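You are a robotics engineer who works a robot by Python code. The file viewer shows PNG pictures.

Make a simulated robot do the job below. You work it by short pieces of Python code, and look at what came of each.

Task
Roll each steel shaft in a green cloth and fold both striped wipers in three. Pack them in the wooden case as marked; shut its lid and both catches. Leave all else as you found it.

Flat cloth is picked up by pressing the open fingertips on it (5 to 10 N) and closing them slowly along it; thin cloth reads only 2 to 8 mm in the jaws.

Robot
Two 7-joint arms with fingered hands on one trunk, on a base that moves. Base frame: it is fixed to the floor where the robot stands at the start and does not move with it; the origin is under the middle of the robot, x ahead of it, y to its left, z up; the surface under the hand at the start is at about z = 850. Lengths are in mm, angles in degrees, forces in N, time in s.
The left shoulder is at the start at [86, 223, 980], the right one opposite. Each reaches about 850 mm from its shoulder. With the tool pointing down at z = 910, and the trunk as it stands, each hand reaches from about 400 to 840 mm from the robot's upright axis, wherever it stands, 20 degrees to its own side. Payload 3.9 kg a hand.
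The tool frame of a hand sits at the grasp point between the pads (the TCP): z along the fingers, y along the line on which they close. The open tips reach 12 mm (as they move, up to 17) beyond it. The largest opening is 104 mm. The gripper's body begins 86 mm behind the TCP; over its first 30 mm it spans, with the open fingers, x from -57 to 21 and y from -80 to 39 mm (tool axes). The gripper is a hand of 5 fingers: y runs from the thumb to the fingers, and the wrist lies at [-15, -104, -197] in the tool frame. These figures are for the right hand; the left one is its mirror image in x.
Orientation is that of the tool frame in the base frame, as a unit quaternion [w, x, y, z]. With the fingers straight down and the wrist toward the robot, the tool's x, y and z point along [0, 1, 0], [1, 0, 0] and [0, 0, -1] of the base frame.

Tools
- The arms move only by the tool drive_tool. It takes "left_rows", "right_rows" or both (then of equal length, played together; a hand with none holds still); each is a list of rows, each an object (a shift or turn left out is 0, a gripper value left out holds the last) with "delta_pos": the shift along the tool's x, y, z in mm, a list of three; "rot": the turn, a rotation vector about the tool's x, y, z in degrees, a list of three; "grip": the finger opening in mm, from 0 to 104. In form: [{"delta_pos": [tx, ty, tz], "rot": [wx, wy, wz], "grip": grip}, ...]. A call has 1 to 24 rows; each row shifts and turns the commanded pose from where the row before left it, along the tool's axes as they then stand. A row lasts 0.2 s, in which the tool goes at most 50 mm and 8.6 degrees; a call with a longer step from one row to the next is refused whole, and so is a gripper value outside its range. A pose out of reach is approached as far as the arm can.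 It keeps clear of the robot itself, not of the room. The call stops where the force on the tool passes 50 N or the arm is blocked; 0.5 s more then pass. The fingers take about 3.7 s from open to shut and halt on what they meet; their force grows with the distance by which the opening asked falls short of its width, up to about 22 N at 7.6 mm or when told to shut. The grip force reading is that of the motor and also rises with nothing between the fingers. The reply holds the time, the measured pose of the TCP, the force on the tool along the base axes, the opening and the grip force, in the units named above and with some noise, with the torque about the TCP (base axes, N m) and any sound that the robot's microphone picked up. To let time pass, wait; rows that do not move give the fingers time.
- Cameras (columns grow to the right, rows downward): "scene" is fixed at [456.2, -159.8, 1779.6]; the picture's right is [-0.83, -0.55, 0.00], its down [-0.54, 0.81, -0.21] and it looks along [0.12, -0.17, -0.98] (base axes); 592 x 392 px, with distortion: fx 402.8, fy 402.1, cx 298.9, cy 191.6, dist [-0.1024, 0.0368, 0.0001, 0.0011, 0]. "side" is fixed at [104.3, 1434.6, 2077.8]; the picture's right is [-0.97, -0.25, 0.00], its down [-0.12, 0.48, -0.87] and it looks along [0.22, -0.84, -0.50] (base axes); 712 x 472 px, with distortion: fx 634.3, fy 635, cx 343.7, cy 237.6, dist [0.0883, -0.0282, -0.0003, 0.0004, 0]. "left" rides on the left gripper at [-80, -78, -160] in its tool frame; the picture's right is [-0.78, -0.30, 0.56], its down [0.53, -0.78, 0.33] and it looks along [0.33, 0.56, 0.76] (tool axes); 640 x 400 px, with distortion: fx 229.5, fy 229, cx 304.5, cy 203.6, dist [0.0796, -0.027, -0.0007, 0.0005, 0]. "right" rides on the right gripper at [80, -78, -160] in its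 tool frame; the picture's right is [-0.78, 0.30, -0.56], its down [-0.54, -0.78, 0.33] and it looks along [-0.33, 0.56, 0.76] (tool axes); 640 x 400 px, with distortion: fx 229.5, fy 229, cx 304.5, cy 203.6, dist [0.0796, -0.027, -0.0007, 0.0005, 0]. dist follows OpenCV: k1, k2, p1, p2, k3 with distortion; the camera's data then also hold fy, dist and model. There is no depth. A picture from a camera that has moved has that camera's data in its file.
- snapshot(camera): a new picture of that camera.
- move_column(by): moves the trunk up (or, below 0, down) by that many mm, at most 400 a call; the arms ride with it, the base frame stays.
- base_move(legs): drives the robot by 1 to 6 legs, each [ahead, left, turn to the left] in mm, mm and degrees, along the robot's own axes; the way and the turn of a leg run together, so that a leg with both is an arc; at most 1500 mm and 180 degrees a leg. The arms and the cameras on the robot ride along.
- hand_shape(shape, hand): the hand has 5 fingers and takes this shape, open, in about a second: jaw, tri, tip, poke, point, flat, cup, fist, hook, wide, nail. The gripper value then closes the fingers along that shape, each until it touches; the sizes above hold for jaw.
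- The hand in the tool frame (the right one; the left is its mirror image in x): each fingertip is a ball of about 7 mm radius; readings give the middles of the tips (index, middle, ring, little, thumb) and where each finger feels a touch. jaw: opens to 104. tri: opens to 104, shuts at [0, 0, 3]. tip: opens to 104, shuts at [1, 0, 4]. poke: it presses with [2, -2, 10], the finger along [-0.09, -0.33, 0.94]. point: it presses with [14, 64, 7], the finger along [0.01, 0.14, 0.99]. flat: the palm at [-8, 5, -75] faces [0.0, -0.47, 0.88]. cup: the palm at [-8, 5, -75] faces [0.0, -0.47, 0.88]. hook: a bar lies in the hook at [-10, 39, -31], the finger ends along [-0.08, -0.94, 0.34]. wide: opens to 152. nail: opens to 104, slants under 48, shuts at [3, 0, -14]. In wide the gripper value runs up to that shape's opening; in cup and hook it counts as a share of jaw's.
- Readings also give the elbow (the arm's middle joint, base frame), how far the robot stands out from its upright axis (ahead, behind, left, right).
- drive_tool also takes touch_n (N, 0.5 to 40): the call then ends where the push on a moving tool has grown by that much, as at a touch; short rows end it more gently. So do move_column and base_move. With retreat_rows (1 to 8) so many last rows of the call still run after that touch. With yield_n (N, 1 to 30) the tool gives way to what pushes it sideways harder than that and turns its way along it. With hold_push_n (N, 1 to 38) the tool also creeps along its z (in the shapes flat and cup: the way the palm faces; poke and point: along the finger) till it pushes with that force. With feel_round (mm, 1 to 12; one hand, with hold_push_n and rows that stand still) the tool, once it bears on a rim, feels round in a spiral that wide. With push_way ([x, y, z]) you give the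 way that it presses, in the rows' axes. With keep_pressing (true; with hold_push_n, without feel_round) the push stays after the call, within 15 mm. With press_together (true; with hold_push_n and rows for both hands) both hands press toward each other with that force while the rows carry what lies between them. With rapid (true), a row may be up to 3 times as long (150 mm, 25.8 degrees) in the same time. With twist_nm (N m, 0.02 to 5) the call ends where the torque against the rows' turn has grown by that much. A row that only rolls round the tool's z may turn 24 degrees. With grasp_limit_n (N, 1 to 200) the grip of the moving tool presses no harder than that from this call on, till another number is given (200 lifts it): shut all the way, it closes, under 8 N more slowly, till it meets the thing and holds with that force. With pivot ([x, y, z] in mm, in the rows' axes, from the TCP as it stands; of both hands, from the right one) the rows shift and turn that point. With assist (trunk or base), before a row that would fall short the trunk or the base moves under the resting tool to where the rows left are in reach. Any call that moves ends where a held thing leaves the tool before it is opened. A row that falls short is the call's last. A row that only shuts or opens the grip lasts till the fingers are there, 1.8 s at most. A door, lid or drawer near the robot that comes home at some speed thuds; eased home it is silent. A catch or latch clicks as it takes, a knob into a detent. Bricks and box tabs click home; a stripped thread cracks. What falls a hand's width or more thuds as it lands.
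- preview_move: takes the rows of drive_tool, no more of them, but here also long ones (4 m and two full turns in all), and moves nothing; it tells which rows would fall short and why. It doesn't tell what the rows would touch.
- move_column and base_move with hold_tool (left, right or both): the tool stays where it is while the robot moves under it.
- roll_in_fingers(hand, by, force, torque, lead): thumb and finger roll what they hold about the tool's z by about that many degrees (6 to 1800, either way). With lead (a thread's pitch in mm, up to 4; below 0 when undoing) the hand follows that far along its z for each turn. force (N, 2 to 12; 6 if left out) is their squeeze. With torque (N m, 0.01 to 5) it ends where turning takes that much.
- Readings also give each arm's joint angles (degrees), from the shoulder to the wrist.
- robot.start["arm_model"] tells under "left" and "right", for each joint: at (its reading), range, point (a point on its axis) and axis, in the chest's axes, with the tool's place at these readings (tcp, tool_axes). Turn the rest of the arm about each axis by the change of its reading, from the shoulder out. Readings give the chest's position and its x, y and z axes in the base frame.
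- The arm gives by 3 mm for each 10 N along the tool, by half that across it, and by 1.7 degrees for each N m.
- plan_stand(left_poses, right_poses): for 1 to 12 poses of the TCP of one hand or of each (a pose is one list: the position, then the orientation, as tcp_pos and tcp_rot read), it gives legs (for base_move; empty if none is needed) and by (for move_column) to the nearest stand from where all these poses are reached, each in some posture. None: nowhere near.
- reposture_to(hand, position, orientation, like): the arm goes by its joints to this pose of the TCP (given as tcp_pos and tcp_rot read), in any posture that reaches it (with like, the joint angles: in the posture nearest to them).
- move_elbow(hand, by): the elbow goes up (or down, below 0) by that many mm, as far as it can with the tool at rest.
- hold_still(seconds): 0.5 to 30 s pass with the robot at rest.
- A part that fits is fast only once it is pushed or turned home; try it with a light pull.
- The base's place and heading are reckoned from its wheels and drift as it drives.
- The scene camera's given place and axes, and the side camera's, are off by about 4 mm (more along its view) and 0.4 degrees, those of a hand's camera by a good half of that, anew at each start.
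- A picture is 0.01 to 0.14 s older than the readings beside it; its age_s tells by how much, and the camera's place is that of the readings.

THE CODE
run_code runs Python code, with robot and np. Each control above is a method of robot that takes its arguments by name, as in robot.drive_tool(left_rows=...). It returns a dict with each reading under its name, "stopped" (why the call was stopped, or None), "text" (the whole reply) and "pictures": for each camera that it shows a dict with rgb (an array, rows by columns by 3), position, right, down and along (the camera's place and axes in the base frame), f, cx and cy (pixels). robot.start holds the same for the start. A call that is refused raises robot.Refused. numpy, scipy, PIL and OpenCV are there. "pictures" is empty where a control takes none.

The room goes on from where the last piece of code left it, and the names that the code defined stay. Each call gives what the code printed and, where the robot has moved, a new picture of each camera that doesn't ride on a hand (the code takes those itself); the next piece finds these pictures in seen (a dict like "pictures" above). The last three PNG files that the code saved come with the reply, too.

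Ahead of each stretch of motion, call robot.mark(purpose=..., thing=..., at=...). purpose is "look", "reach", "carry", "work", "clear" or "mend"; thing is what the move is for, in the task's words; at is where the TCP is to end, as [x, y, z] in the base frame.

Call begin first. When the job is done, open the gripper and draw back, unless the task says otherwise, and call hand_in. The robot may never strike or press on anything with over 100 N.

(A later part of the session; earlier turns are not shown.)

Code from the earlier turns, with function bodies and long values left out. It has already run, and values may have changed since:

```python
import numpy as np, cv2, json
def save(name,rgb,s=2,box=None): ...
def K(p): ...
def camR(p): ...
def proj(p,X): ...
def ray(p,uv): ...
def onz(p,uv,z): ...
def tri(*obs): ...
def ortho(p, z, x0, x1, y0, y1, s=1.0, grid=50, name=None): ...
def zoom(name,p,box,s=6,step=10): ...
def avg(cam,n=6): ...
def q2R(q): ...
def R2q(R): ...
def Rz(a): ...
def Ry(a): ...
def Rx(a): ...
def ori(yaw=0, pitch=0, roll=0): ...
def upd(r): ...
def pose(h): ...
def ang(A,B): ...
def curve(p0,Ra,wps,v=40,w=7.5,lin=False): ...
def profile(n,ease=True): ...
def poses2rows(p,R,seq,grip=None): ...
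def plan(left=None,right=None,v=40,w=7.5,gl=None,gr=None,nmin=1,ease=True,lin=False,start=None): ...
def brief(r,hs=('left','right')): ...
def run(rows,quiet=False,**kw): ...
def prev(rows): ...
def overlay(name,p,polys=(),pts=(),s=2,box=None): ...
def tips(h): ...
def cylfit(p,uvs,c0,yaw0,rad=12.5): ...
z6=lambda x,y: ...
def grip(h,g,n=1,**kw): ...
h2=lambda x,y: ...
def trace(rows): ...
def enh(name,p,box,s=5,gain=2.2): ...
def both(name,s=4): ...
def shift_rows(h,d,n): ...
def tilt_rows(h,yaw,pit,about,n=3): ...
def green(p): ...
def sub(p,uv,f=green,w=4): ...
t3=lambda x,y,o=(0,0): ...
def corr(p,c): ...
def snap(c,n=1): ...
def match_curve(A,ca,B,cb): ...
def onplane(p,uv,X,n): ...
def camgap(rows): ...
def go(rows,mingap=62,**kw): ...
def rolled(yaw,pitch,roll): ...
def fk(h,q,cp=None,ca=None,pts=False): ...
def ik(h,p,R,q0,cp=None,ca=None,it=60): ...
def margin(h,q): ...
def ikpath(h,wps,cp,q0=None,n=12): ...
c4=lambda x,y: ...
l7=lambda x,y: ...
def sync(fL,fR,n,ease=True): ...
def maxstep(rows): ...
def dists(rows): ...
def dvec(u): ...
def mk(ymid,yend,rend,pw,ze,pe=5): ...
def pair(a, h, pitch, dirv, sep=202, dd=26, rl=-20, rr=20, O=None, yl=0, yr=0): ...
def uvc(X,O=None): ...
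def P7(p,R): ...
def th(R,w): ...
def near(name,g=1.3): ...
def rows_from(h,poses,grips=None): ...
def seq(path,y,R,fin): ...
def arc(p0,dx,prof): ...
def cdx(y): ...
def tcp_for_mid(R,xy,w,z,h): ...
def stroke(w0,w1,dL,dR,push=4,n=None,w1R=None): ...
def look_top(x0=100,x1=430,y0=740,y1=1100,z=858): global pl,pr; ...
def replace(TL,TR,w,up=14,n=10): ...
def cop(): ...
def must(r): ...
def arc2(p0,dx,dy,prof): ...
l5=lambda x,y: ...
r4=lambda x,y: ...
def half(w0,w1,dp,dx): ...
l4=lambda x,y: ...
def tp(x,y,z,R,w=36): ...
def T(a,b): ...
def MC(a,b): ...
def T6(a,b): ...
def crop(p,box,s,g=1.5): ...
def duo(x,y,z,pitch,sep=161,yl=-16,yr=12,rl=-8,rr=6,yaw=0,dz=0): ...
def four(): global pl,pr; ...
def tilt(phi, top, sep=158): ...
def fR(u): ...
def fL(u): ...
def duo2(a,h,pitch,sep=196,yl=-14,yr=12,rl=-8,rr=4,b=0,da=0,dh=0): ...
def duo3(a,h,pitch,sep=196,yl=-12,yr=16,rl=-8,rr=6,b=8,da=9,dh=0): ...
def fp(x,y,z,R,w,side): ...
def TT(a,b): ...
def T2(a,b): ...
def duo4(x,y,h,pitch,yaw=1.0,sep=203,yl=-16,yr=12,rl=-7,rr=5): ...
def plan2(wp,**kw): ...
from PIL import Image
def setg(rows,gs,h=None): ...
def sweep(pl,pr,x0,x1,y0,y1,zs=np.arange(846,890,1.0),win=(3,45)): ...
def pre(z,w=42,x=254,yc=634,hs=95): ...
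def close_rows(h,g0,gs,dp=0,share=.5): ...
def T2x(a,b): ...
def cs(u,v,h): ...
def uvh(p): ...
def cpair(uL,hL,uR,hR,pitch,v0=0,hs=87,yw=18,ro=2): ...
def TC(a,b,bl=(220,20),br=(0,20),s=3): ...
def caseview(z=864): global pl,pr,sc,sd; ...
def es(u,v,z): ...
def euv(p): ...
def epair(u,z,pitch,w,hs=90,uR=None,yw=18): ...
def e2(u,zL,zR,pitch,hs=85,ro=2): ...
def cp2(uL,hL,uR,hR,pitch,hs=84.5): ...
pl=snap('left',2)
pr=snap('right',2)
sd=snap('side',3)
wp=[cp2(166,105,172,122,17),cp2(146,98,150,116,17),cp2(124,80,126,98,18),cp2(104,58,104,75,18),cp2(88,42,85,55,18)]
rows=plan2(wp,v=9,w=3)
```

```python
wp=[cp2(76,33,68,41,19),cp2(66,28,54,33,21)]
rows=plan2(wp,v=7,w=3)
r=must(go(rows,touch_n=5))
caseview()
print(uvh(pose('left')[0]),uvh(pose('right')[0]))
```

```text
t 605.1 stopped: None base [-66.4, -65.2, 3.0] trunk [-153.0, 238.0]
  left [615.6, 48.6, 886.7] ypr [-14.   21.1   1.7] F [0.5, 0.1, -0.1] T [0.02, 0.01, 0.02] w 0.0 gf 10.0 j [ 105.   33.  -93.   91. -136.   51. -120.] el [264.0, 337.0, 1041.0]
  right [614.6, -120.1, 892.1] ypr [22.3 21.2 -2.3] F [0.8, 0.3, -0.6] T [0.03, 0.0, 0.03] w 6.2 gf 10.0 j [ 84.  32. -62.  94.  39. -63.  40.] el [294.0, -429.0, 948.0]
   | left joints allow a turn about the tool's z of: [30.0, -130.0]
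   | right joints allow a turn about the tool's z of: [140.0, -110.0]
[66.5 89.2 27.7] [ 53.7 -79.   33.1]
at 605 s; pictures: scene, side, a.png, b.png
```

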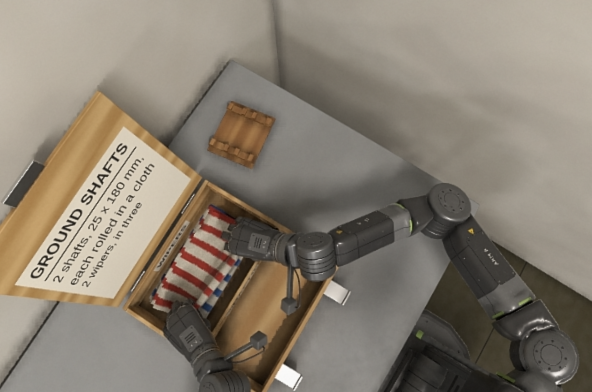

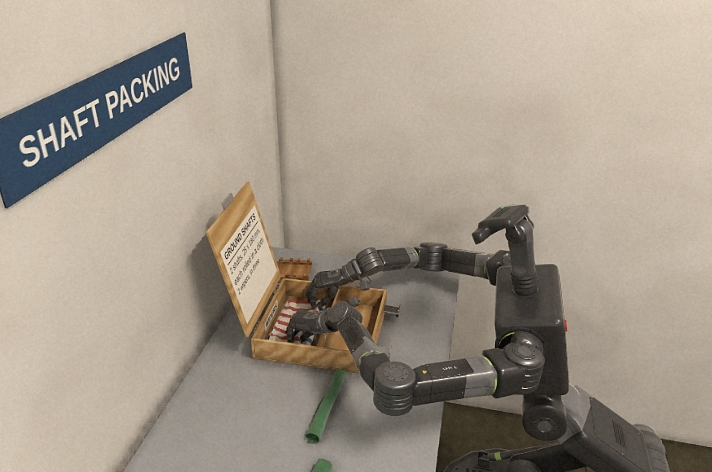

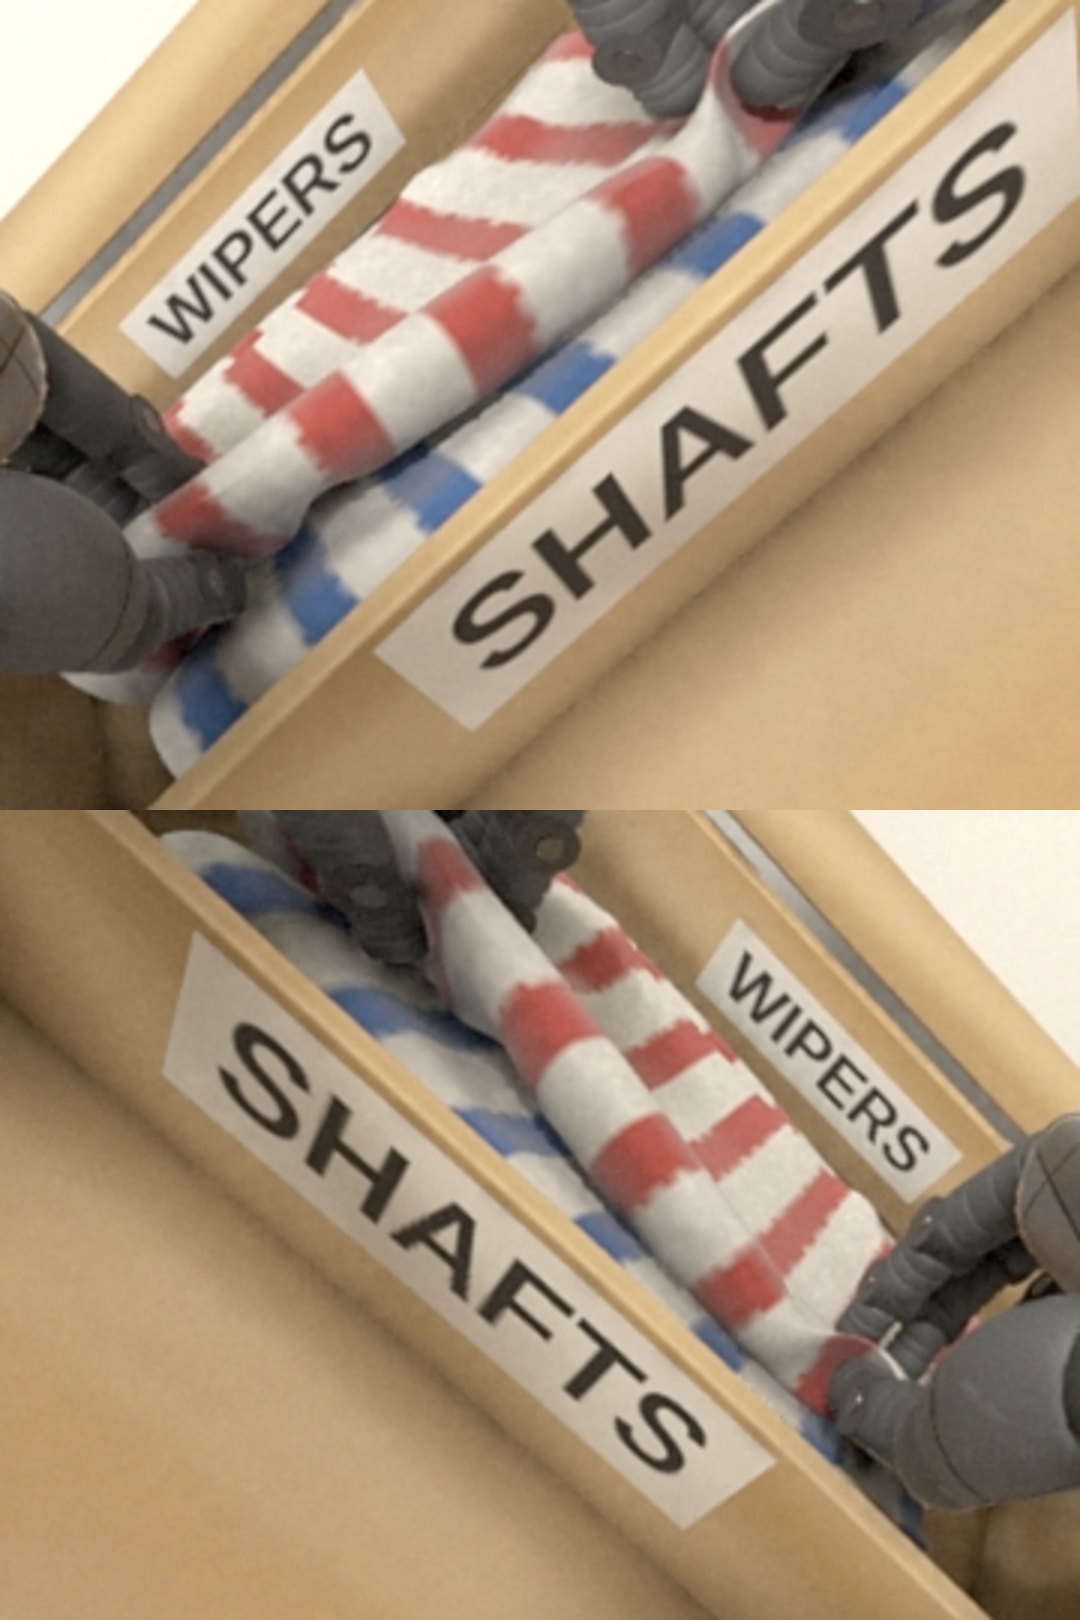

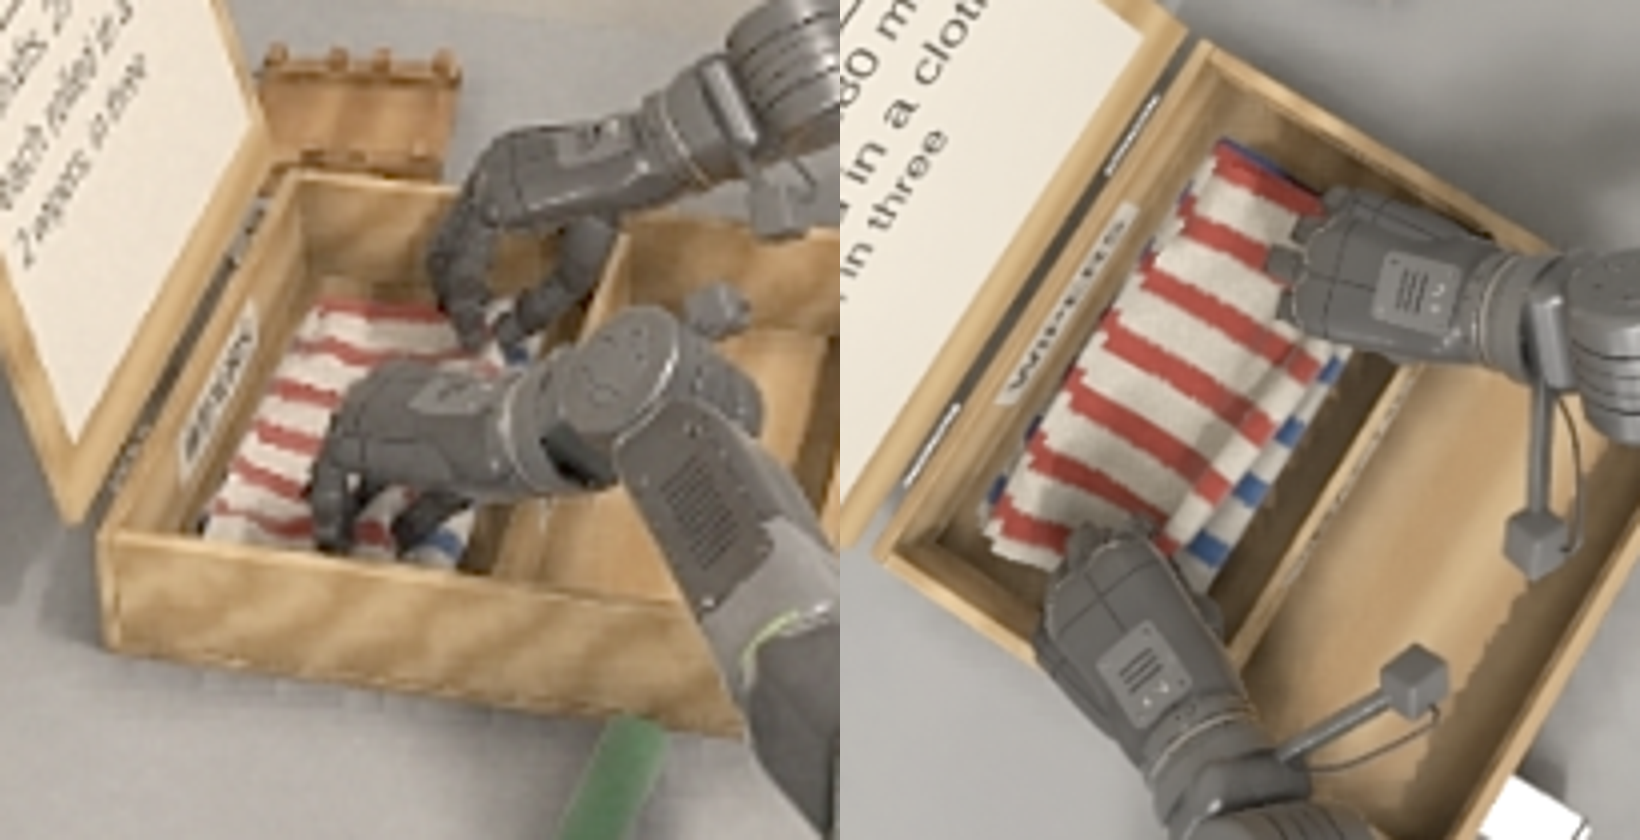

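```python
robot.mark(purpose='clear',thing='red striped wiper',at=[float(x) for x in cs(28,100,115)])
rows=plan2([cp2(71,31,60,36,21,hs=83)],v=5,w=3,nmin=4,ease=False,gl=22,gr=24)
r=go(rows)
rows=plan2([cp2(50,45,42,50,21,hs=87),cp2(30,68,27,71,19,hs=91),cp2(24,115,24,115,15,hs=95)],v=12,w=3)
r=go(rows)
caseview()
```

```text
t 606.4 stopped: None base [-66.4, -65.3, 3.0] trunk [-153.0, 238.0]
  left [621.2, 48.3, 889.7] ypr [-13.7  21.3   2.1] F [0.3, -0.1, -0.2] T [0.01, 0.02, 0.03] w 23.7 gf 0.1 j [ 105.   32.  -93.   90. -136.   51. -120.] el [266.0, 332.0, 1042.0]
  right [620.7, -118.6, 894.7] ypr [22.1 21.1 -1.7] F [0.7, -0.1, -0.1] T [0.02, 0.06, 0.06] w 25.5 gf 0.1 j [ 84.  31. -62.  93.  40. -62.  39.] el [297.0, -425.0, 950.0]
   | left joints allow a turn about the tool's z of: [30.0, -130.0]
   | right joints allow a turn about the tool's z of: [140.0, -110.0]
t 609.2 stopped: None base [-66.4, -65.3, 3.0] trunk [-153.0, 238.0]
  left [572.3, 56.8, 973.8] ypr [-14.1  14.9   1.9] F [0.5, -0.1, -0.4] T [0.0, 0.02, 0.02] w 23.7 gf 0.0 j [ 116.   35.  -90.   95. -117.   62. -129.] el [248.0, 345.1, 1098.0]
  right [585.6, -132.6, 974.3] ypr [21.6 14.8 -2. ] F [0.6, -0.2, -0.4] T [0.05, 0.02, 0.03] w 25.5 gf 0.1 j [ 94.  31. -58.  94.  51. -78.  36.] el [305.0, -424.0, 999.0]
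   | left joints allow a turn about the tool's z of: [20.0, -130.0]
   | right joints allow a turn about the tool's z of: [140.0, -110.0]
at 609 s; pictures: scene, side, a.png, b.png
```

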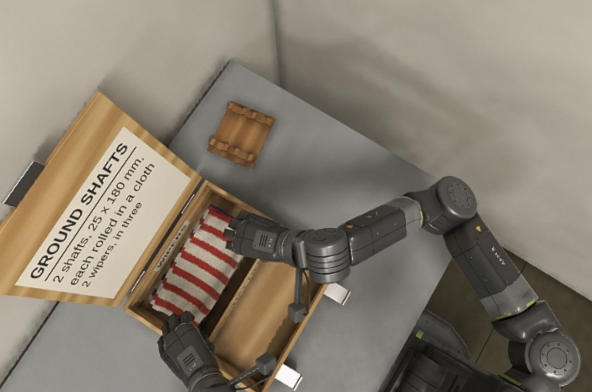

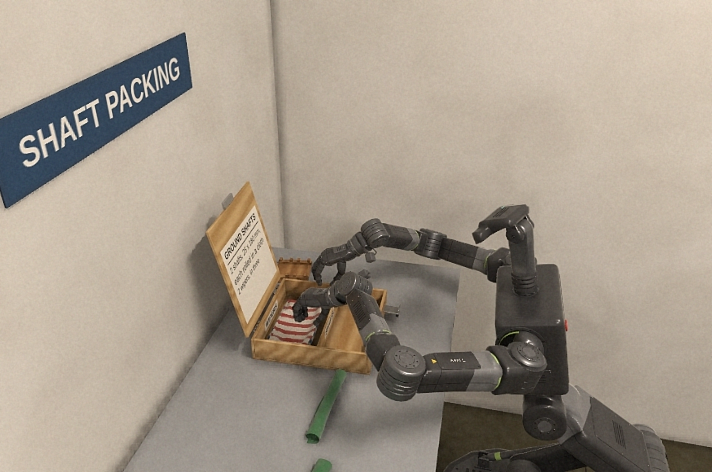

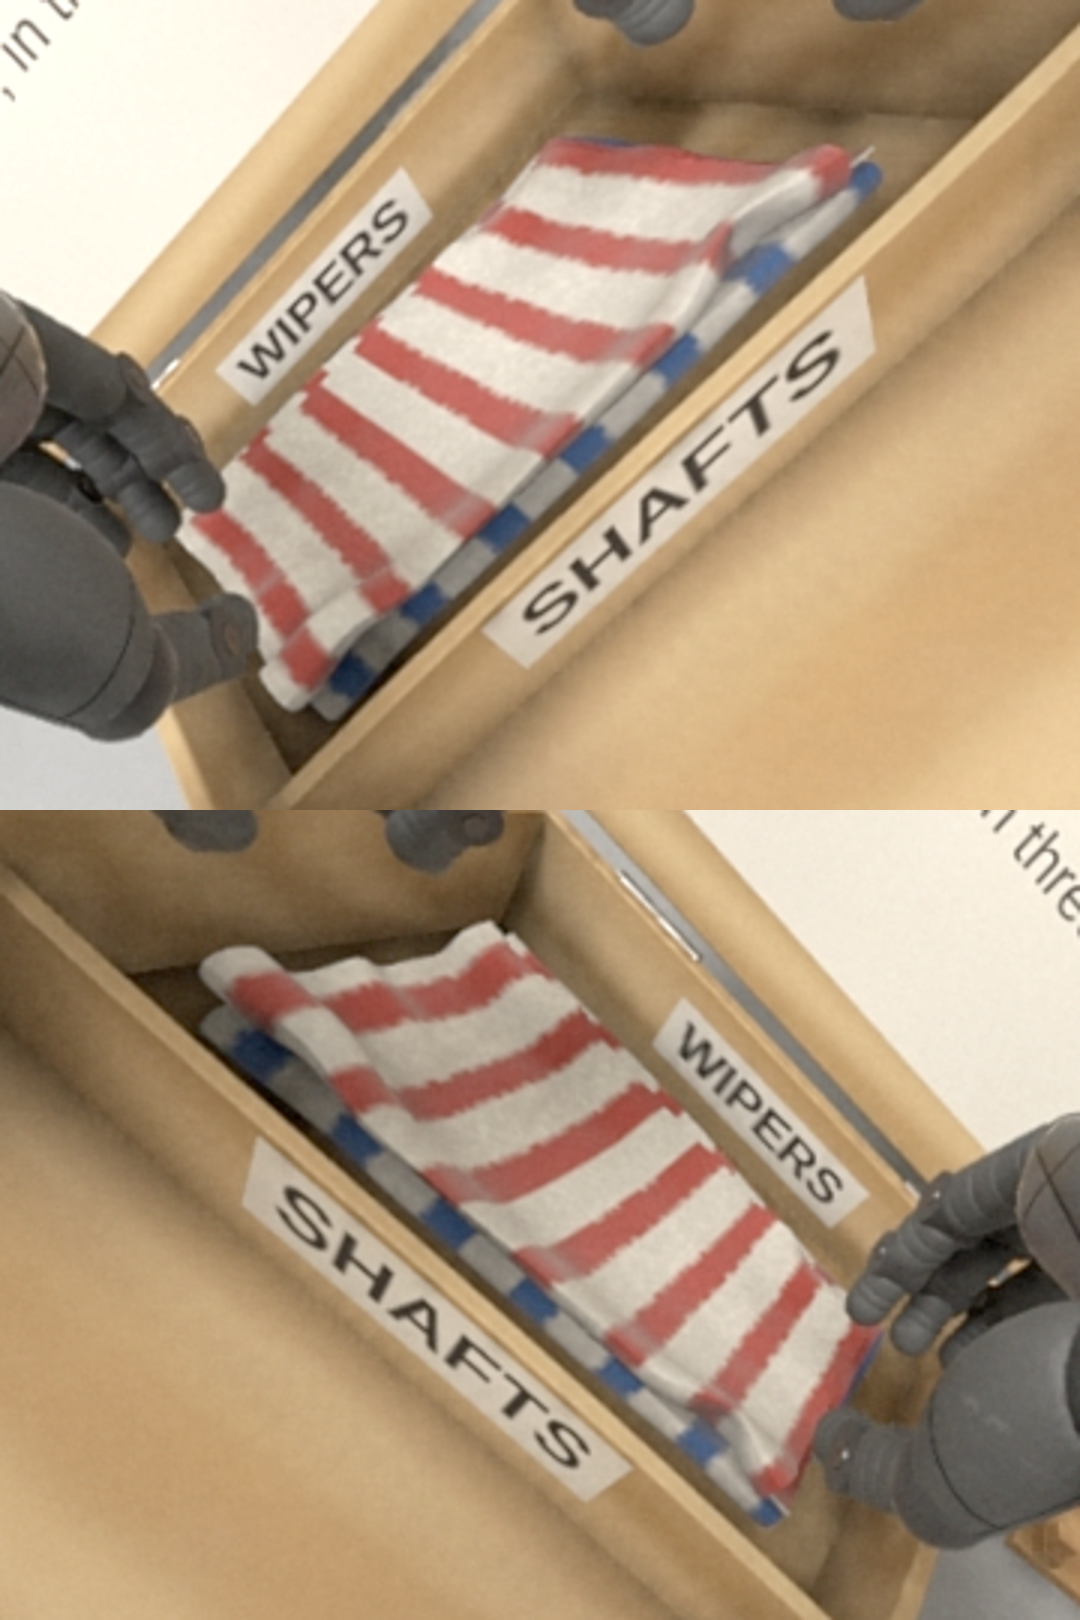

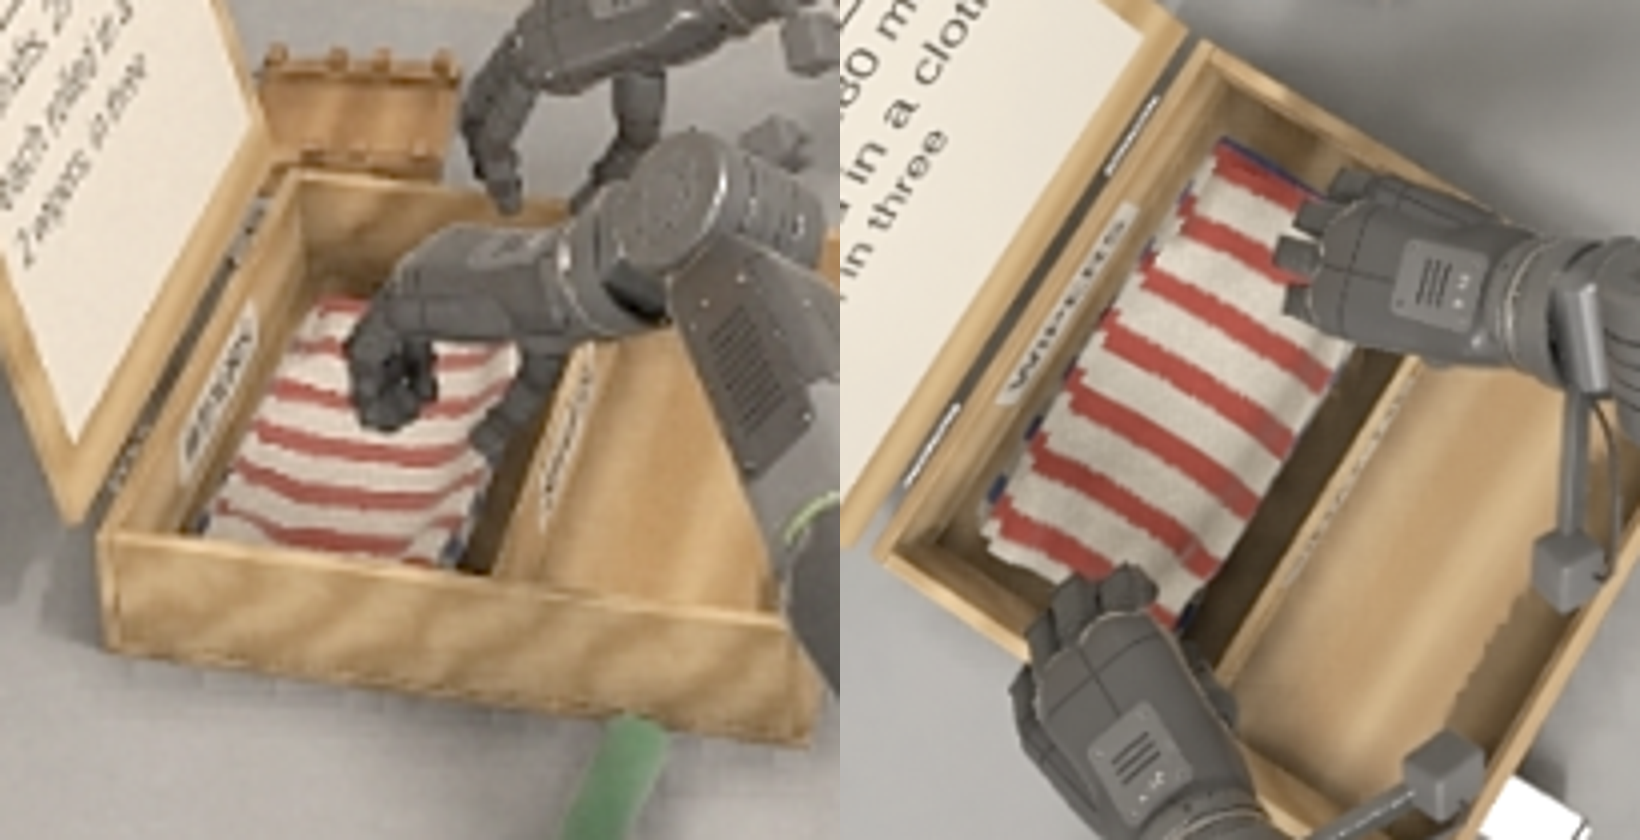

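```python
pl=snap('left',3); pr=snap('right',3)
Z,Q=sweep(pl,pr,560,750,-190,110,zs=np.arange(852,905,1.0),win=(3,36))
ys=list(range(80,-160,-25))
print('x   ',ys)
for x in range(730,578,-6):
    print(x,[ (int(Z[750-x,110-y]) if Q[750-x,110-y]>.85 else 0) for y in ys])
a=ortho(pl,872,540,760,-220,140,1.8,grid=25); b=ortho(pr,872,540,760,-220,140,1.8,grid=25)
Image.fromarray(np.hstack([a,b])).save('c.png')
Image.fromarray(np.hstack([crop(pr,(60,345-15,200,400),5,1.2)[:0] if False else crop(pr,(60,85,200,175),5,1.3),crop(pl,(440,90,580,180),5,1.3)])).save('a.png')
```

```text
x    [80, 55, 30, 5, -20, -45, -70, -95, -120, -145]
730 [0, 0, 904, 877, 878, 880, 881, 881, 861, 0]
724 [0, 0, 884, 882, 883, 885, 887, 885, 865, 0]
718 [0, 0, 871, 886, 872, 870, 891, 868, 868, 867]
712 [0, 874, 875, 872, 870, 869, 869, 870, 870, 869]
706 [0, 877, 876, 872, 869, 869, 868, 872, 872, 869]
700 [869, 878, 874, 872, 868, 867, 867, 869, 870, 868]
694 [874, 877, 872, 870, 867, 866, 865, 865, 867, 867]
688 [877, 874, 869, 867, 865, 864, 864, 864, 864, 867]
682 [878, 870, 866, 864, 863, 863, 863, 863, 864, 867]
676 [871, 866, 864, 863, 863, 863, 864, 864, 864, 868]
670 [866, 865, 864, 863, 863, 863, 862, 863, 864, 867]
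664 [866, 865, 865, 862, 862, 862, 863, 864, 864, 870]
658 [866, 865, 865, 862, 863, 863, 863, 864, 865, 873]
652 [866, 865, 865, 862, 862, 862, 863, 863, 864, 873]
646 [866, 865, 865, 862, 862, 862, 863, 864, 865, 867]
640 [868, 866, 865, 862, 862, 862, 864, 865, 866, 869]
634 [872, 866, 865, 862, 862, 863, 865, 866, 868, 871]
628 [872, 867, 865, 863, 863, 863, 866, 867, 870, 872]
622 [870, 866, 865, 863, 863, 864, 867, 868, 873, 875]
616 [868, 866, 866, 864, 865, 866, 868, 869, 0, 882]
610 [872, 868, 867, 866, 867, 869, 872, 875, 0, 887]
604 [0, 0, 872, 871, 873, 874, 878, 879, 871, 890]
598 [883, 0, 878, 877, 878, 880, 883, 885, 872, 872]
592 [887, 888, 886, 883, 884, 868, 868, 869, 865, 870]
586 [886, 887, 866, 885, 865, 887, 867, 872, 875, 879]
580 [862, 862, 863, 865, 869, 873, 876, 852, 885, 888]
at 609 s; pictures: c.png, a.png
```

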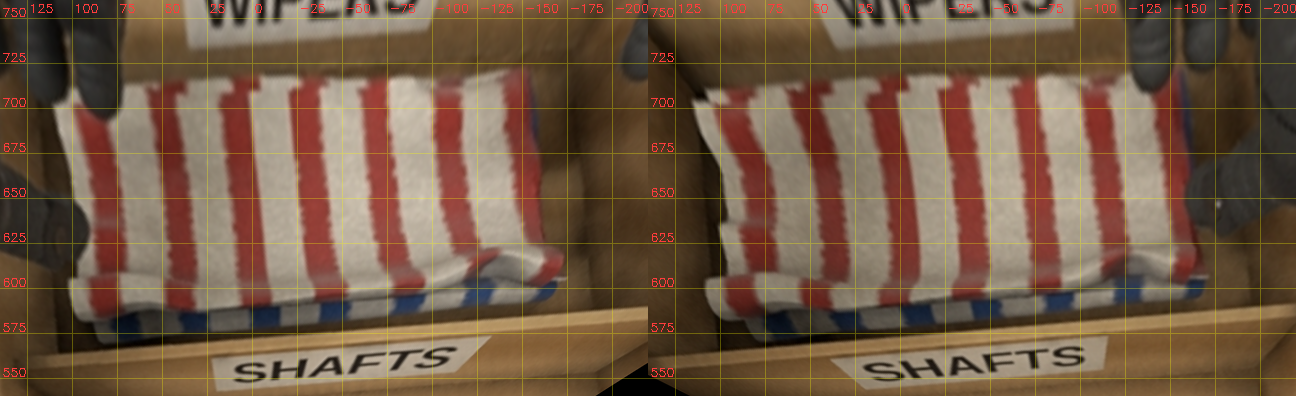

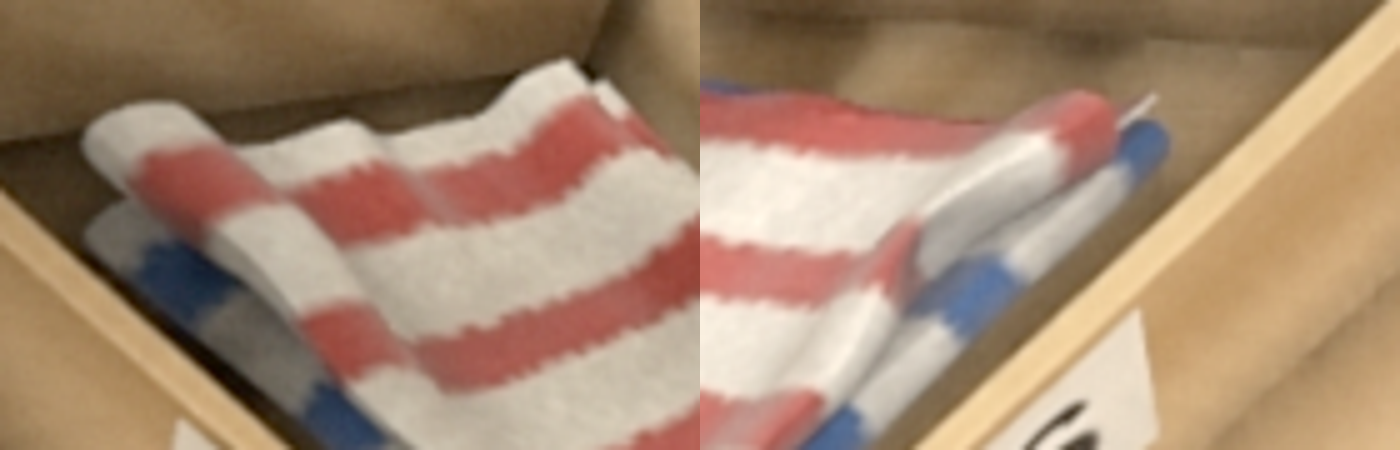

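```python
sd=snap('side',4)
for z in(868,): print([onz(sd,u,z).round() for u in[(340,373),(313,438),(322,462)]])
L1=(np.array([455,250,960.]),ori(-2.5,6,0))
rows=plan(left=[([530,140,985],ori(-10,12,0)),L1],right=[([520,-220,995],ori(15,14,0)),([430,-330,1000],ori(8,12,0))],v=30,w=4,gl=52)
print(camgap(rows))
robot.mark(purpose='reach',thing='steel shaft rolled in green cloth',at=[455,250,960])
r=must(go(rows))
pl=snap('left',3)
Image.fromarray(np.asarray(pl['rgb']).astype(np.uint8)).resize((1280,800),Image.LANCZOS).save('a.png')
ortho(pl,866,380,560,80,720,2,grid=25,name='c.png')
Image.fromarray(crop(sd,(280,350,380,472),8,1.3)).save('b.png')
```

```text
[array([454., 128., 868.]), array([459., 369., 868.]), array([417., 433., 868.])]
[113, 145, 185, 225, 264, 301, 337, 373, 408, 433, 443]
t 611.8 stopped: None base [-66.4, -65.2, 3.0] trunk [-153.0, 238.0]
  left [455.4, 249.8, 960.4] ypr [-2.8  6.   0.1] F [0.2, -0.4, -0.5] T [0.05, -0.01, 0.07] w 51.3 gf 0.0 j [ 119.   67.  -88.  113. -105.   71. -137.] el [108.0, 463.0, 1072.0]
  right [429.9, -330.3, 1000.2] ypr [ 8.3 11.9 -0.4] F [0.4, 0.6, -0.2] T [-0.07, 0.02, -0.04] w 25.5 gf 0.0 j [ 88.  70. -43. 125.  71. -87.  43.] el [149.0, -581.0, 1013.0]
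   | left joints allow a turn about the tool's z of: [20.0, -330.0]
   | right joints allow a turn about the tool's z of: [140.0, -200.0]
at 612 s; pictures: scene, side, a.png, c.png, b.png
```

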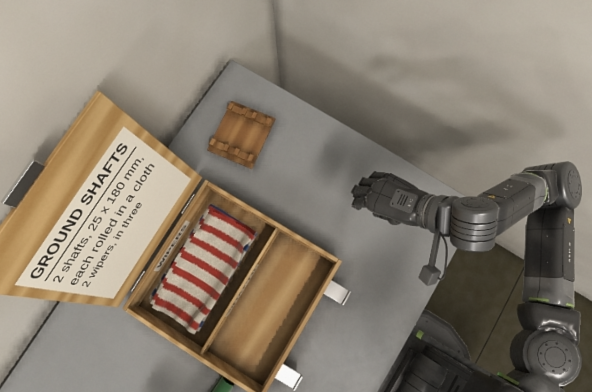

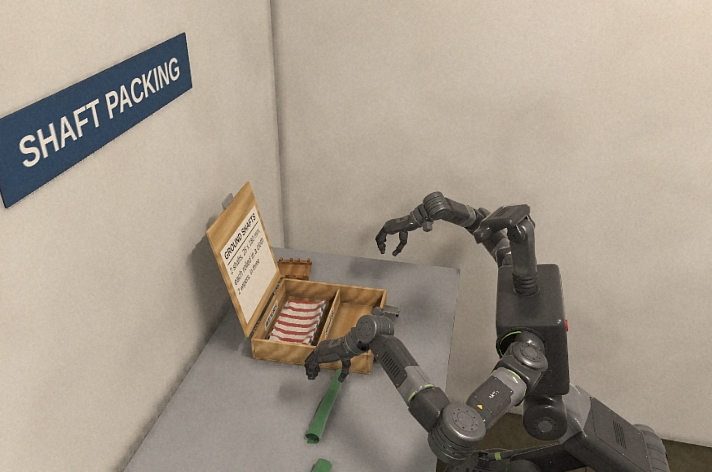

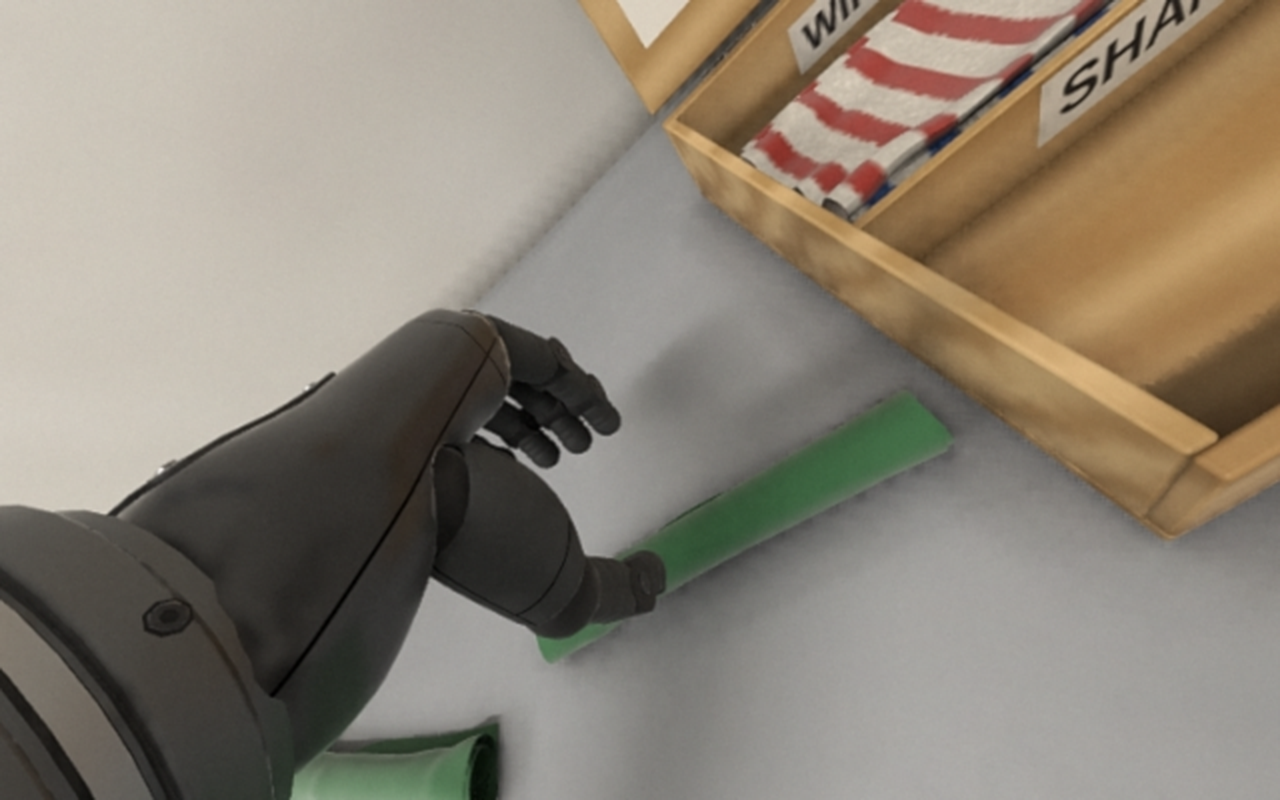

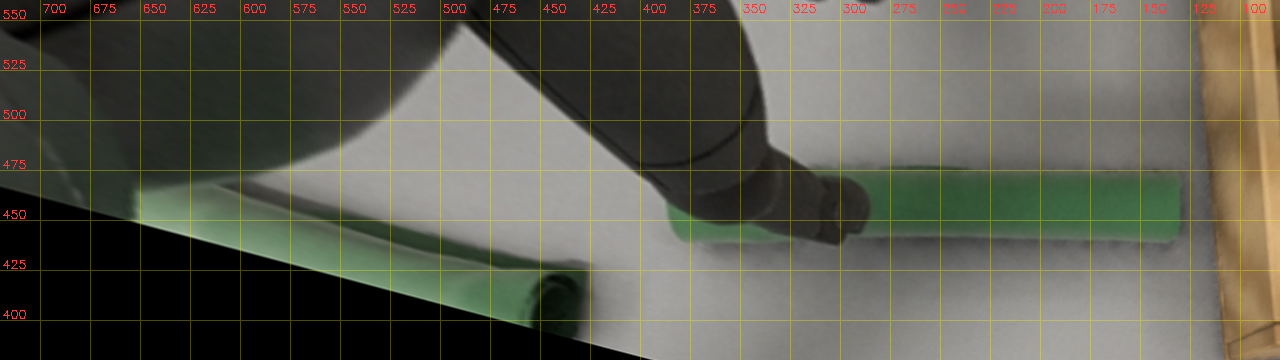

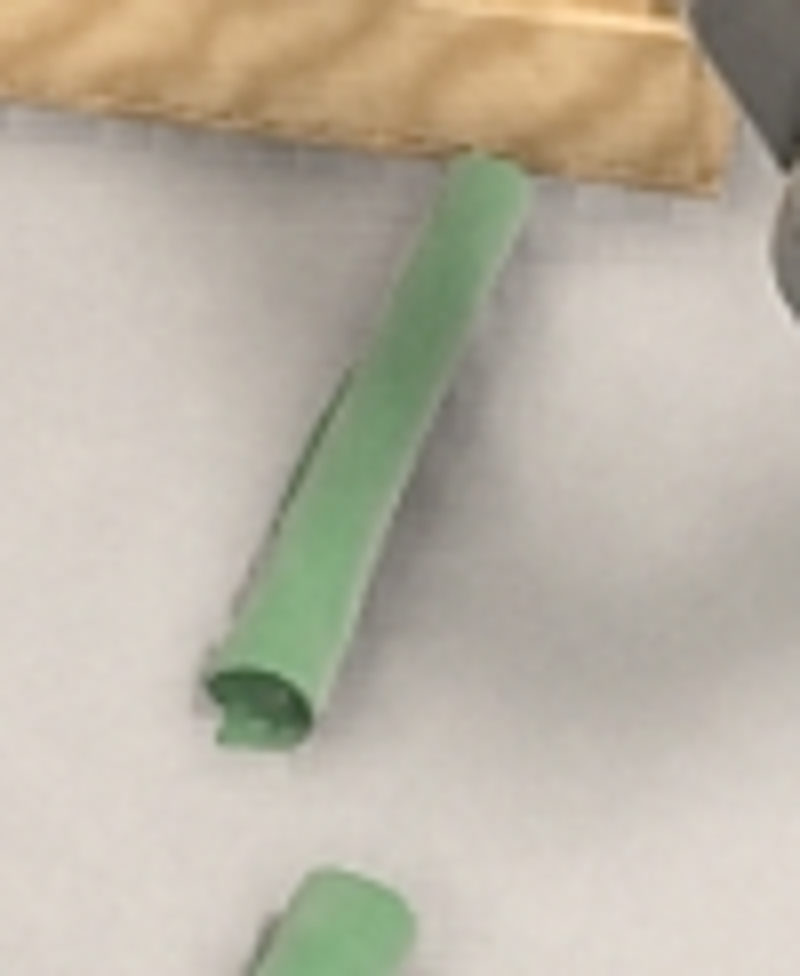

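```python
robot.mark(purpose='reach',thing='steel shaft rolled in green cloth',at=[457.5,253,866])
r=must(go(plan(left=[([457.5,253,900],ori(0,3,0)),([457.5,253,866],ori(0,3,0))],v=16,w=4,gl=50)))
pl=snap('left',2); a=crop(pl,(250,140,480,330),4,1.3)
r=run({'left_rows':[{'grip':40.},{'grip':30.},{'grip':0.},{},{}]},grasp_limit_n=200)
print(tips('left').round(1))
pl=snap('left',2); b=crop(pl,(250,140,480,330),4,1.3)
Image.fromarray(np.vstack([a,b])).save('a.png')
```

```text
t 613.8 stopped: None base [-66.4, -65.2, 3.0] trunk [-153.0, 238.0]
  left [457.2, 252.5, 866.2] ypr [0.1 3.  0.1] F [0.2, 0.0, -0.1] T [0.01, 0.02, 0.03] w 50.6 gf 0.1 j [ 111.   68.  -95.  115. -115.   64. -129.] el [111.0, 464.0, 1048.0]
   | left joints allow a turn about the tool's z of: [20.0, -320.0]
t 616.3 stopped: None base [-66.4, -65.2, 3.0] trunk [-153.0, 238.0]
  left [457.1, 253.0, 866.6] ypr [ 0.   3.  -0.1] F [0.9, 0.4, 0.9] T [0.03, 0.01, -0.03] w 23.9 gf 22.1 j [ 111.   68.  -95.  115. -115.   64. -129.] el [110.0, 465.0, 1048.0]
   | left_mean force: [0.56, 0.08, 0.1]
   | left_touch: [[-6.7, 14.7, 2.8], -, -, -, -]
   | right_mean force: [0.57, 0.43, 0.03]
   | left joints allow a turn about the tool's z of: [20.0, -320.0]
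[[479.  246.1 864.5]
 [478.9 263.3 864. ]
 [477.5 280.5 866.1]
 [472.8 296.7 879. ]
 [438.8 252.2 863.1]]
at 617 s; pictures: scene, side, a.png
```

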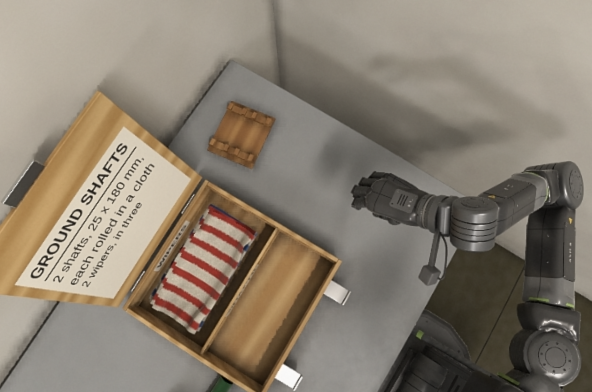

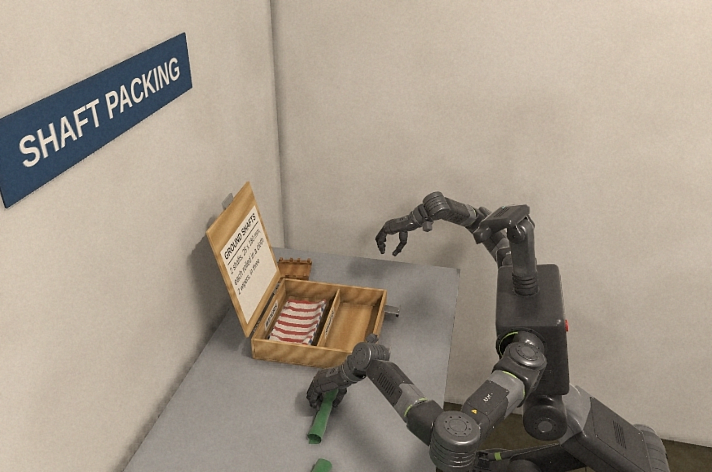

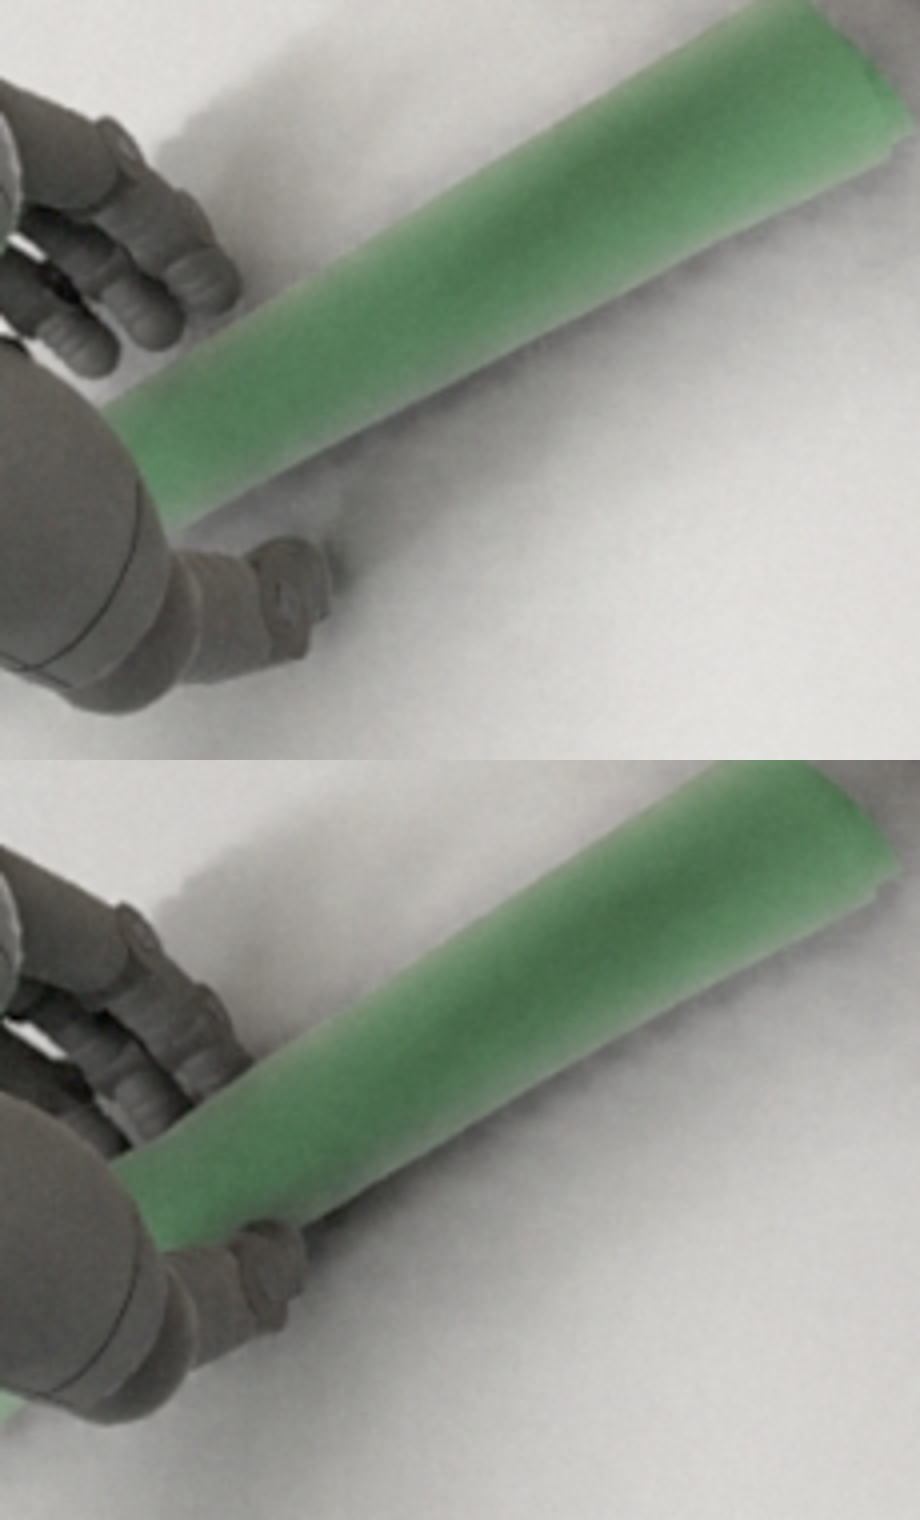

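```python
robot.mark(purpose='carry',thing='steel shaft rolled in green cloth',at=[457.5,255,885])
r=must(go(plan(left=[([457.5,254,885],ori(0,3,0))],v=7,w=4,nmin=3)))
r=upd(robot.hold_still(seconds=0.5)); brief(r,['left'])
pl=snap('left',2); sd=snap('side',3)
Image.fromarray(crop(pl,(200,120,520,380),4,1.3)).save('a.png')
Image.fromarray(crop(sd,(280,350,380,472),8,1.3)).save('b.png')
```

```text
t 618.7 stopped: None base [-66.4, -65.3, 3.0] trunk [-153.0, 238.0]
  left [458.0, 254.0, 885.0] ypr [ 0.1  2.9 -0.2] F [0.2, -0.2, -7.5] T [-0.01, -0.02, 0.05] w 22.1 gf 22.2 j [ 113.   68.  -94.  115. -112.   66. -131.] el [111.0, 464.0, 1053.0]
   | left_touch: [[-7.3, 14.6, 4.4], [9.9, 14.2, 5.5], -, -, -]
   | left joints allow a turn about the tool's z of: [20.0, -320.0]
t 619.4 stopped: None base [-66.4, -65.2, 3.0] trunk [-153.0, 238.0]
  left [458.1, 254.1, 884.9] ypr [ 0.2  3.  -0.1] F [0.2, -0.2, -7.2] T [0.01, -0.03, 0.04] w 22.1 gf 21.6 j [ 113.   68.  -94.  115. -112.   66. -131.] el [111.0, 464.0, 1053.0]
   | left_mean force: [0.21, -0.21, -7.29]
   | left_touch: [[-7.3, 14.6, 4.2], [10.0, 13.6, 5.5], -, -, -]
   | right_mean force: [0.59, -0.02, -0.04]
at 620 s; pictures: scene, side, a.png, b.png
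```

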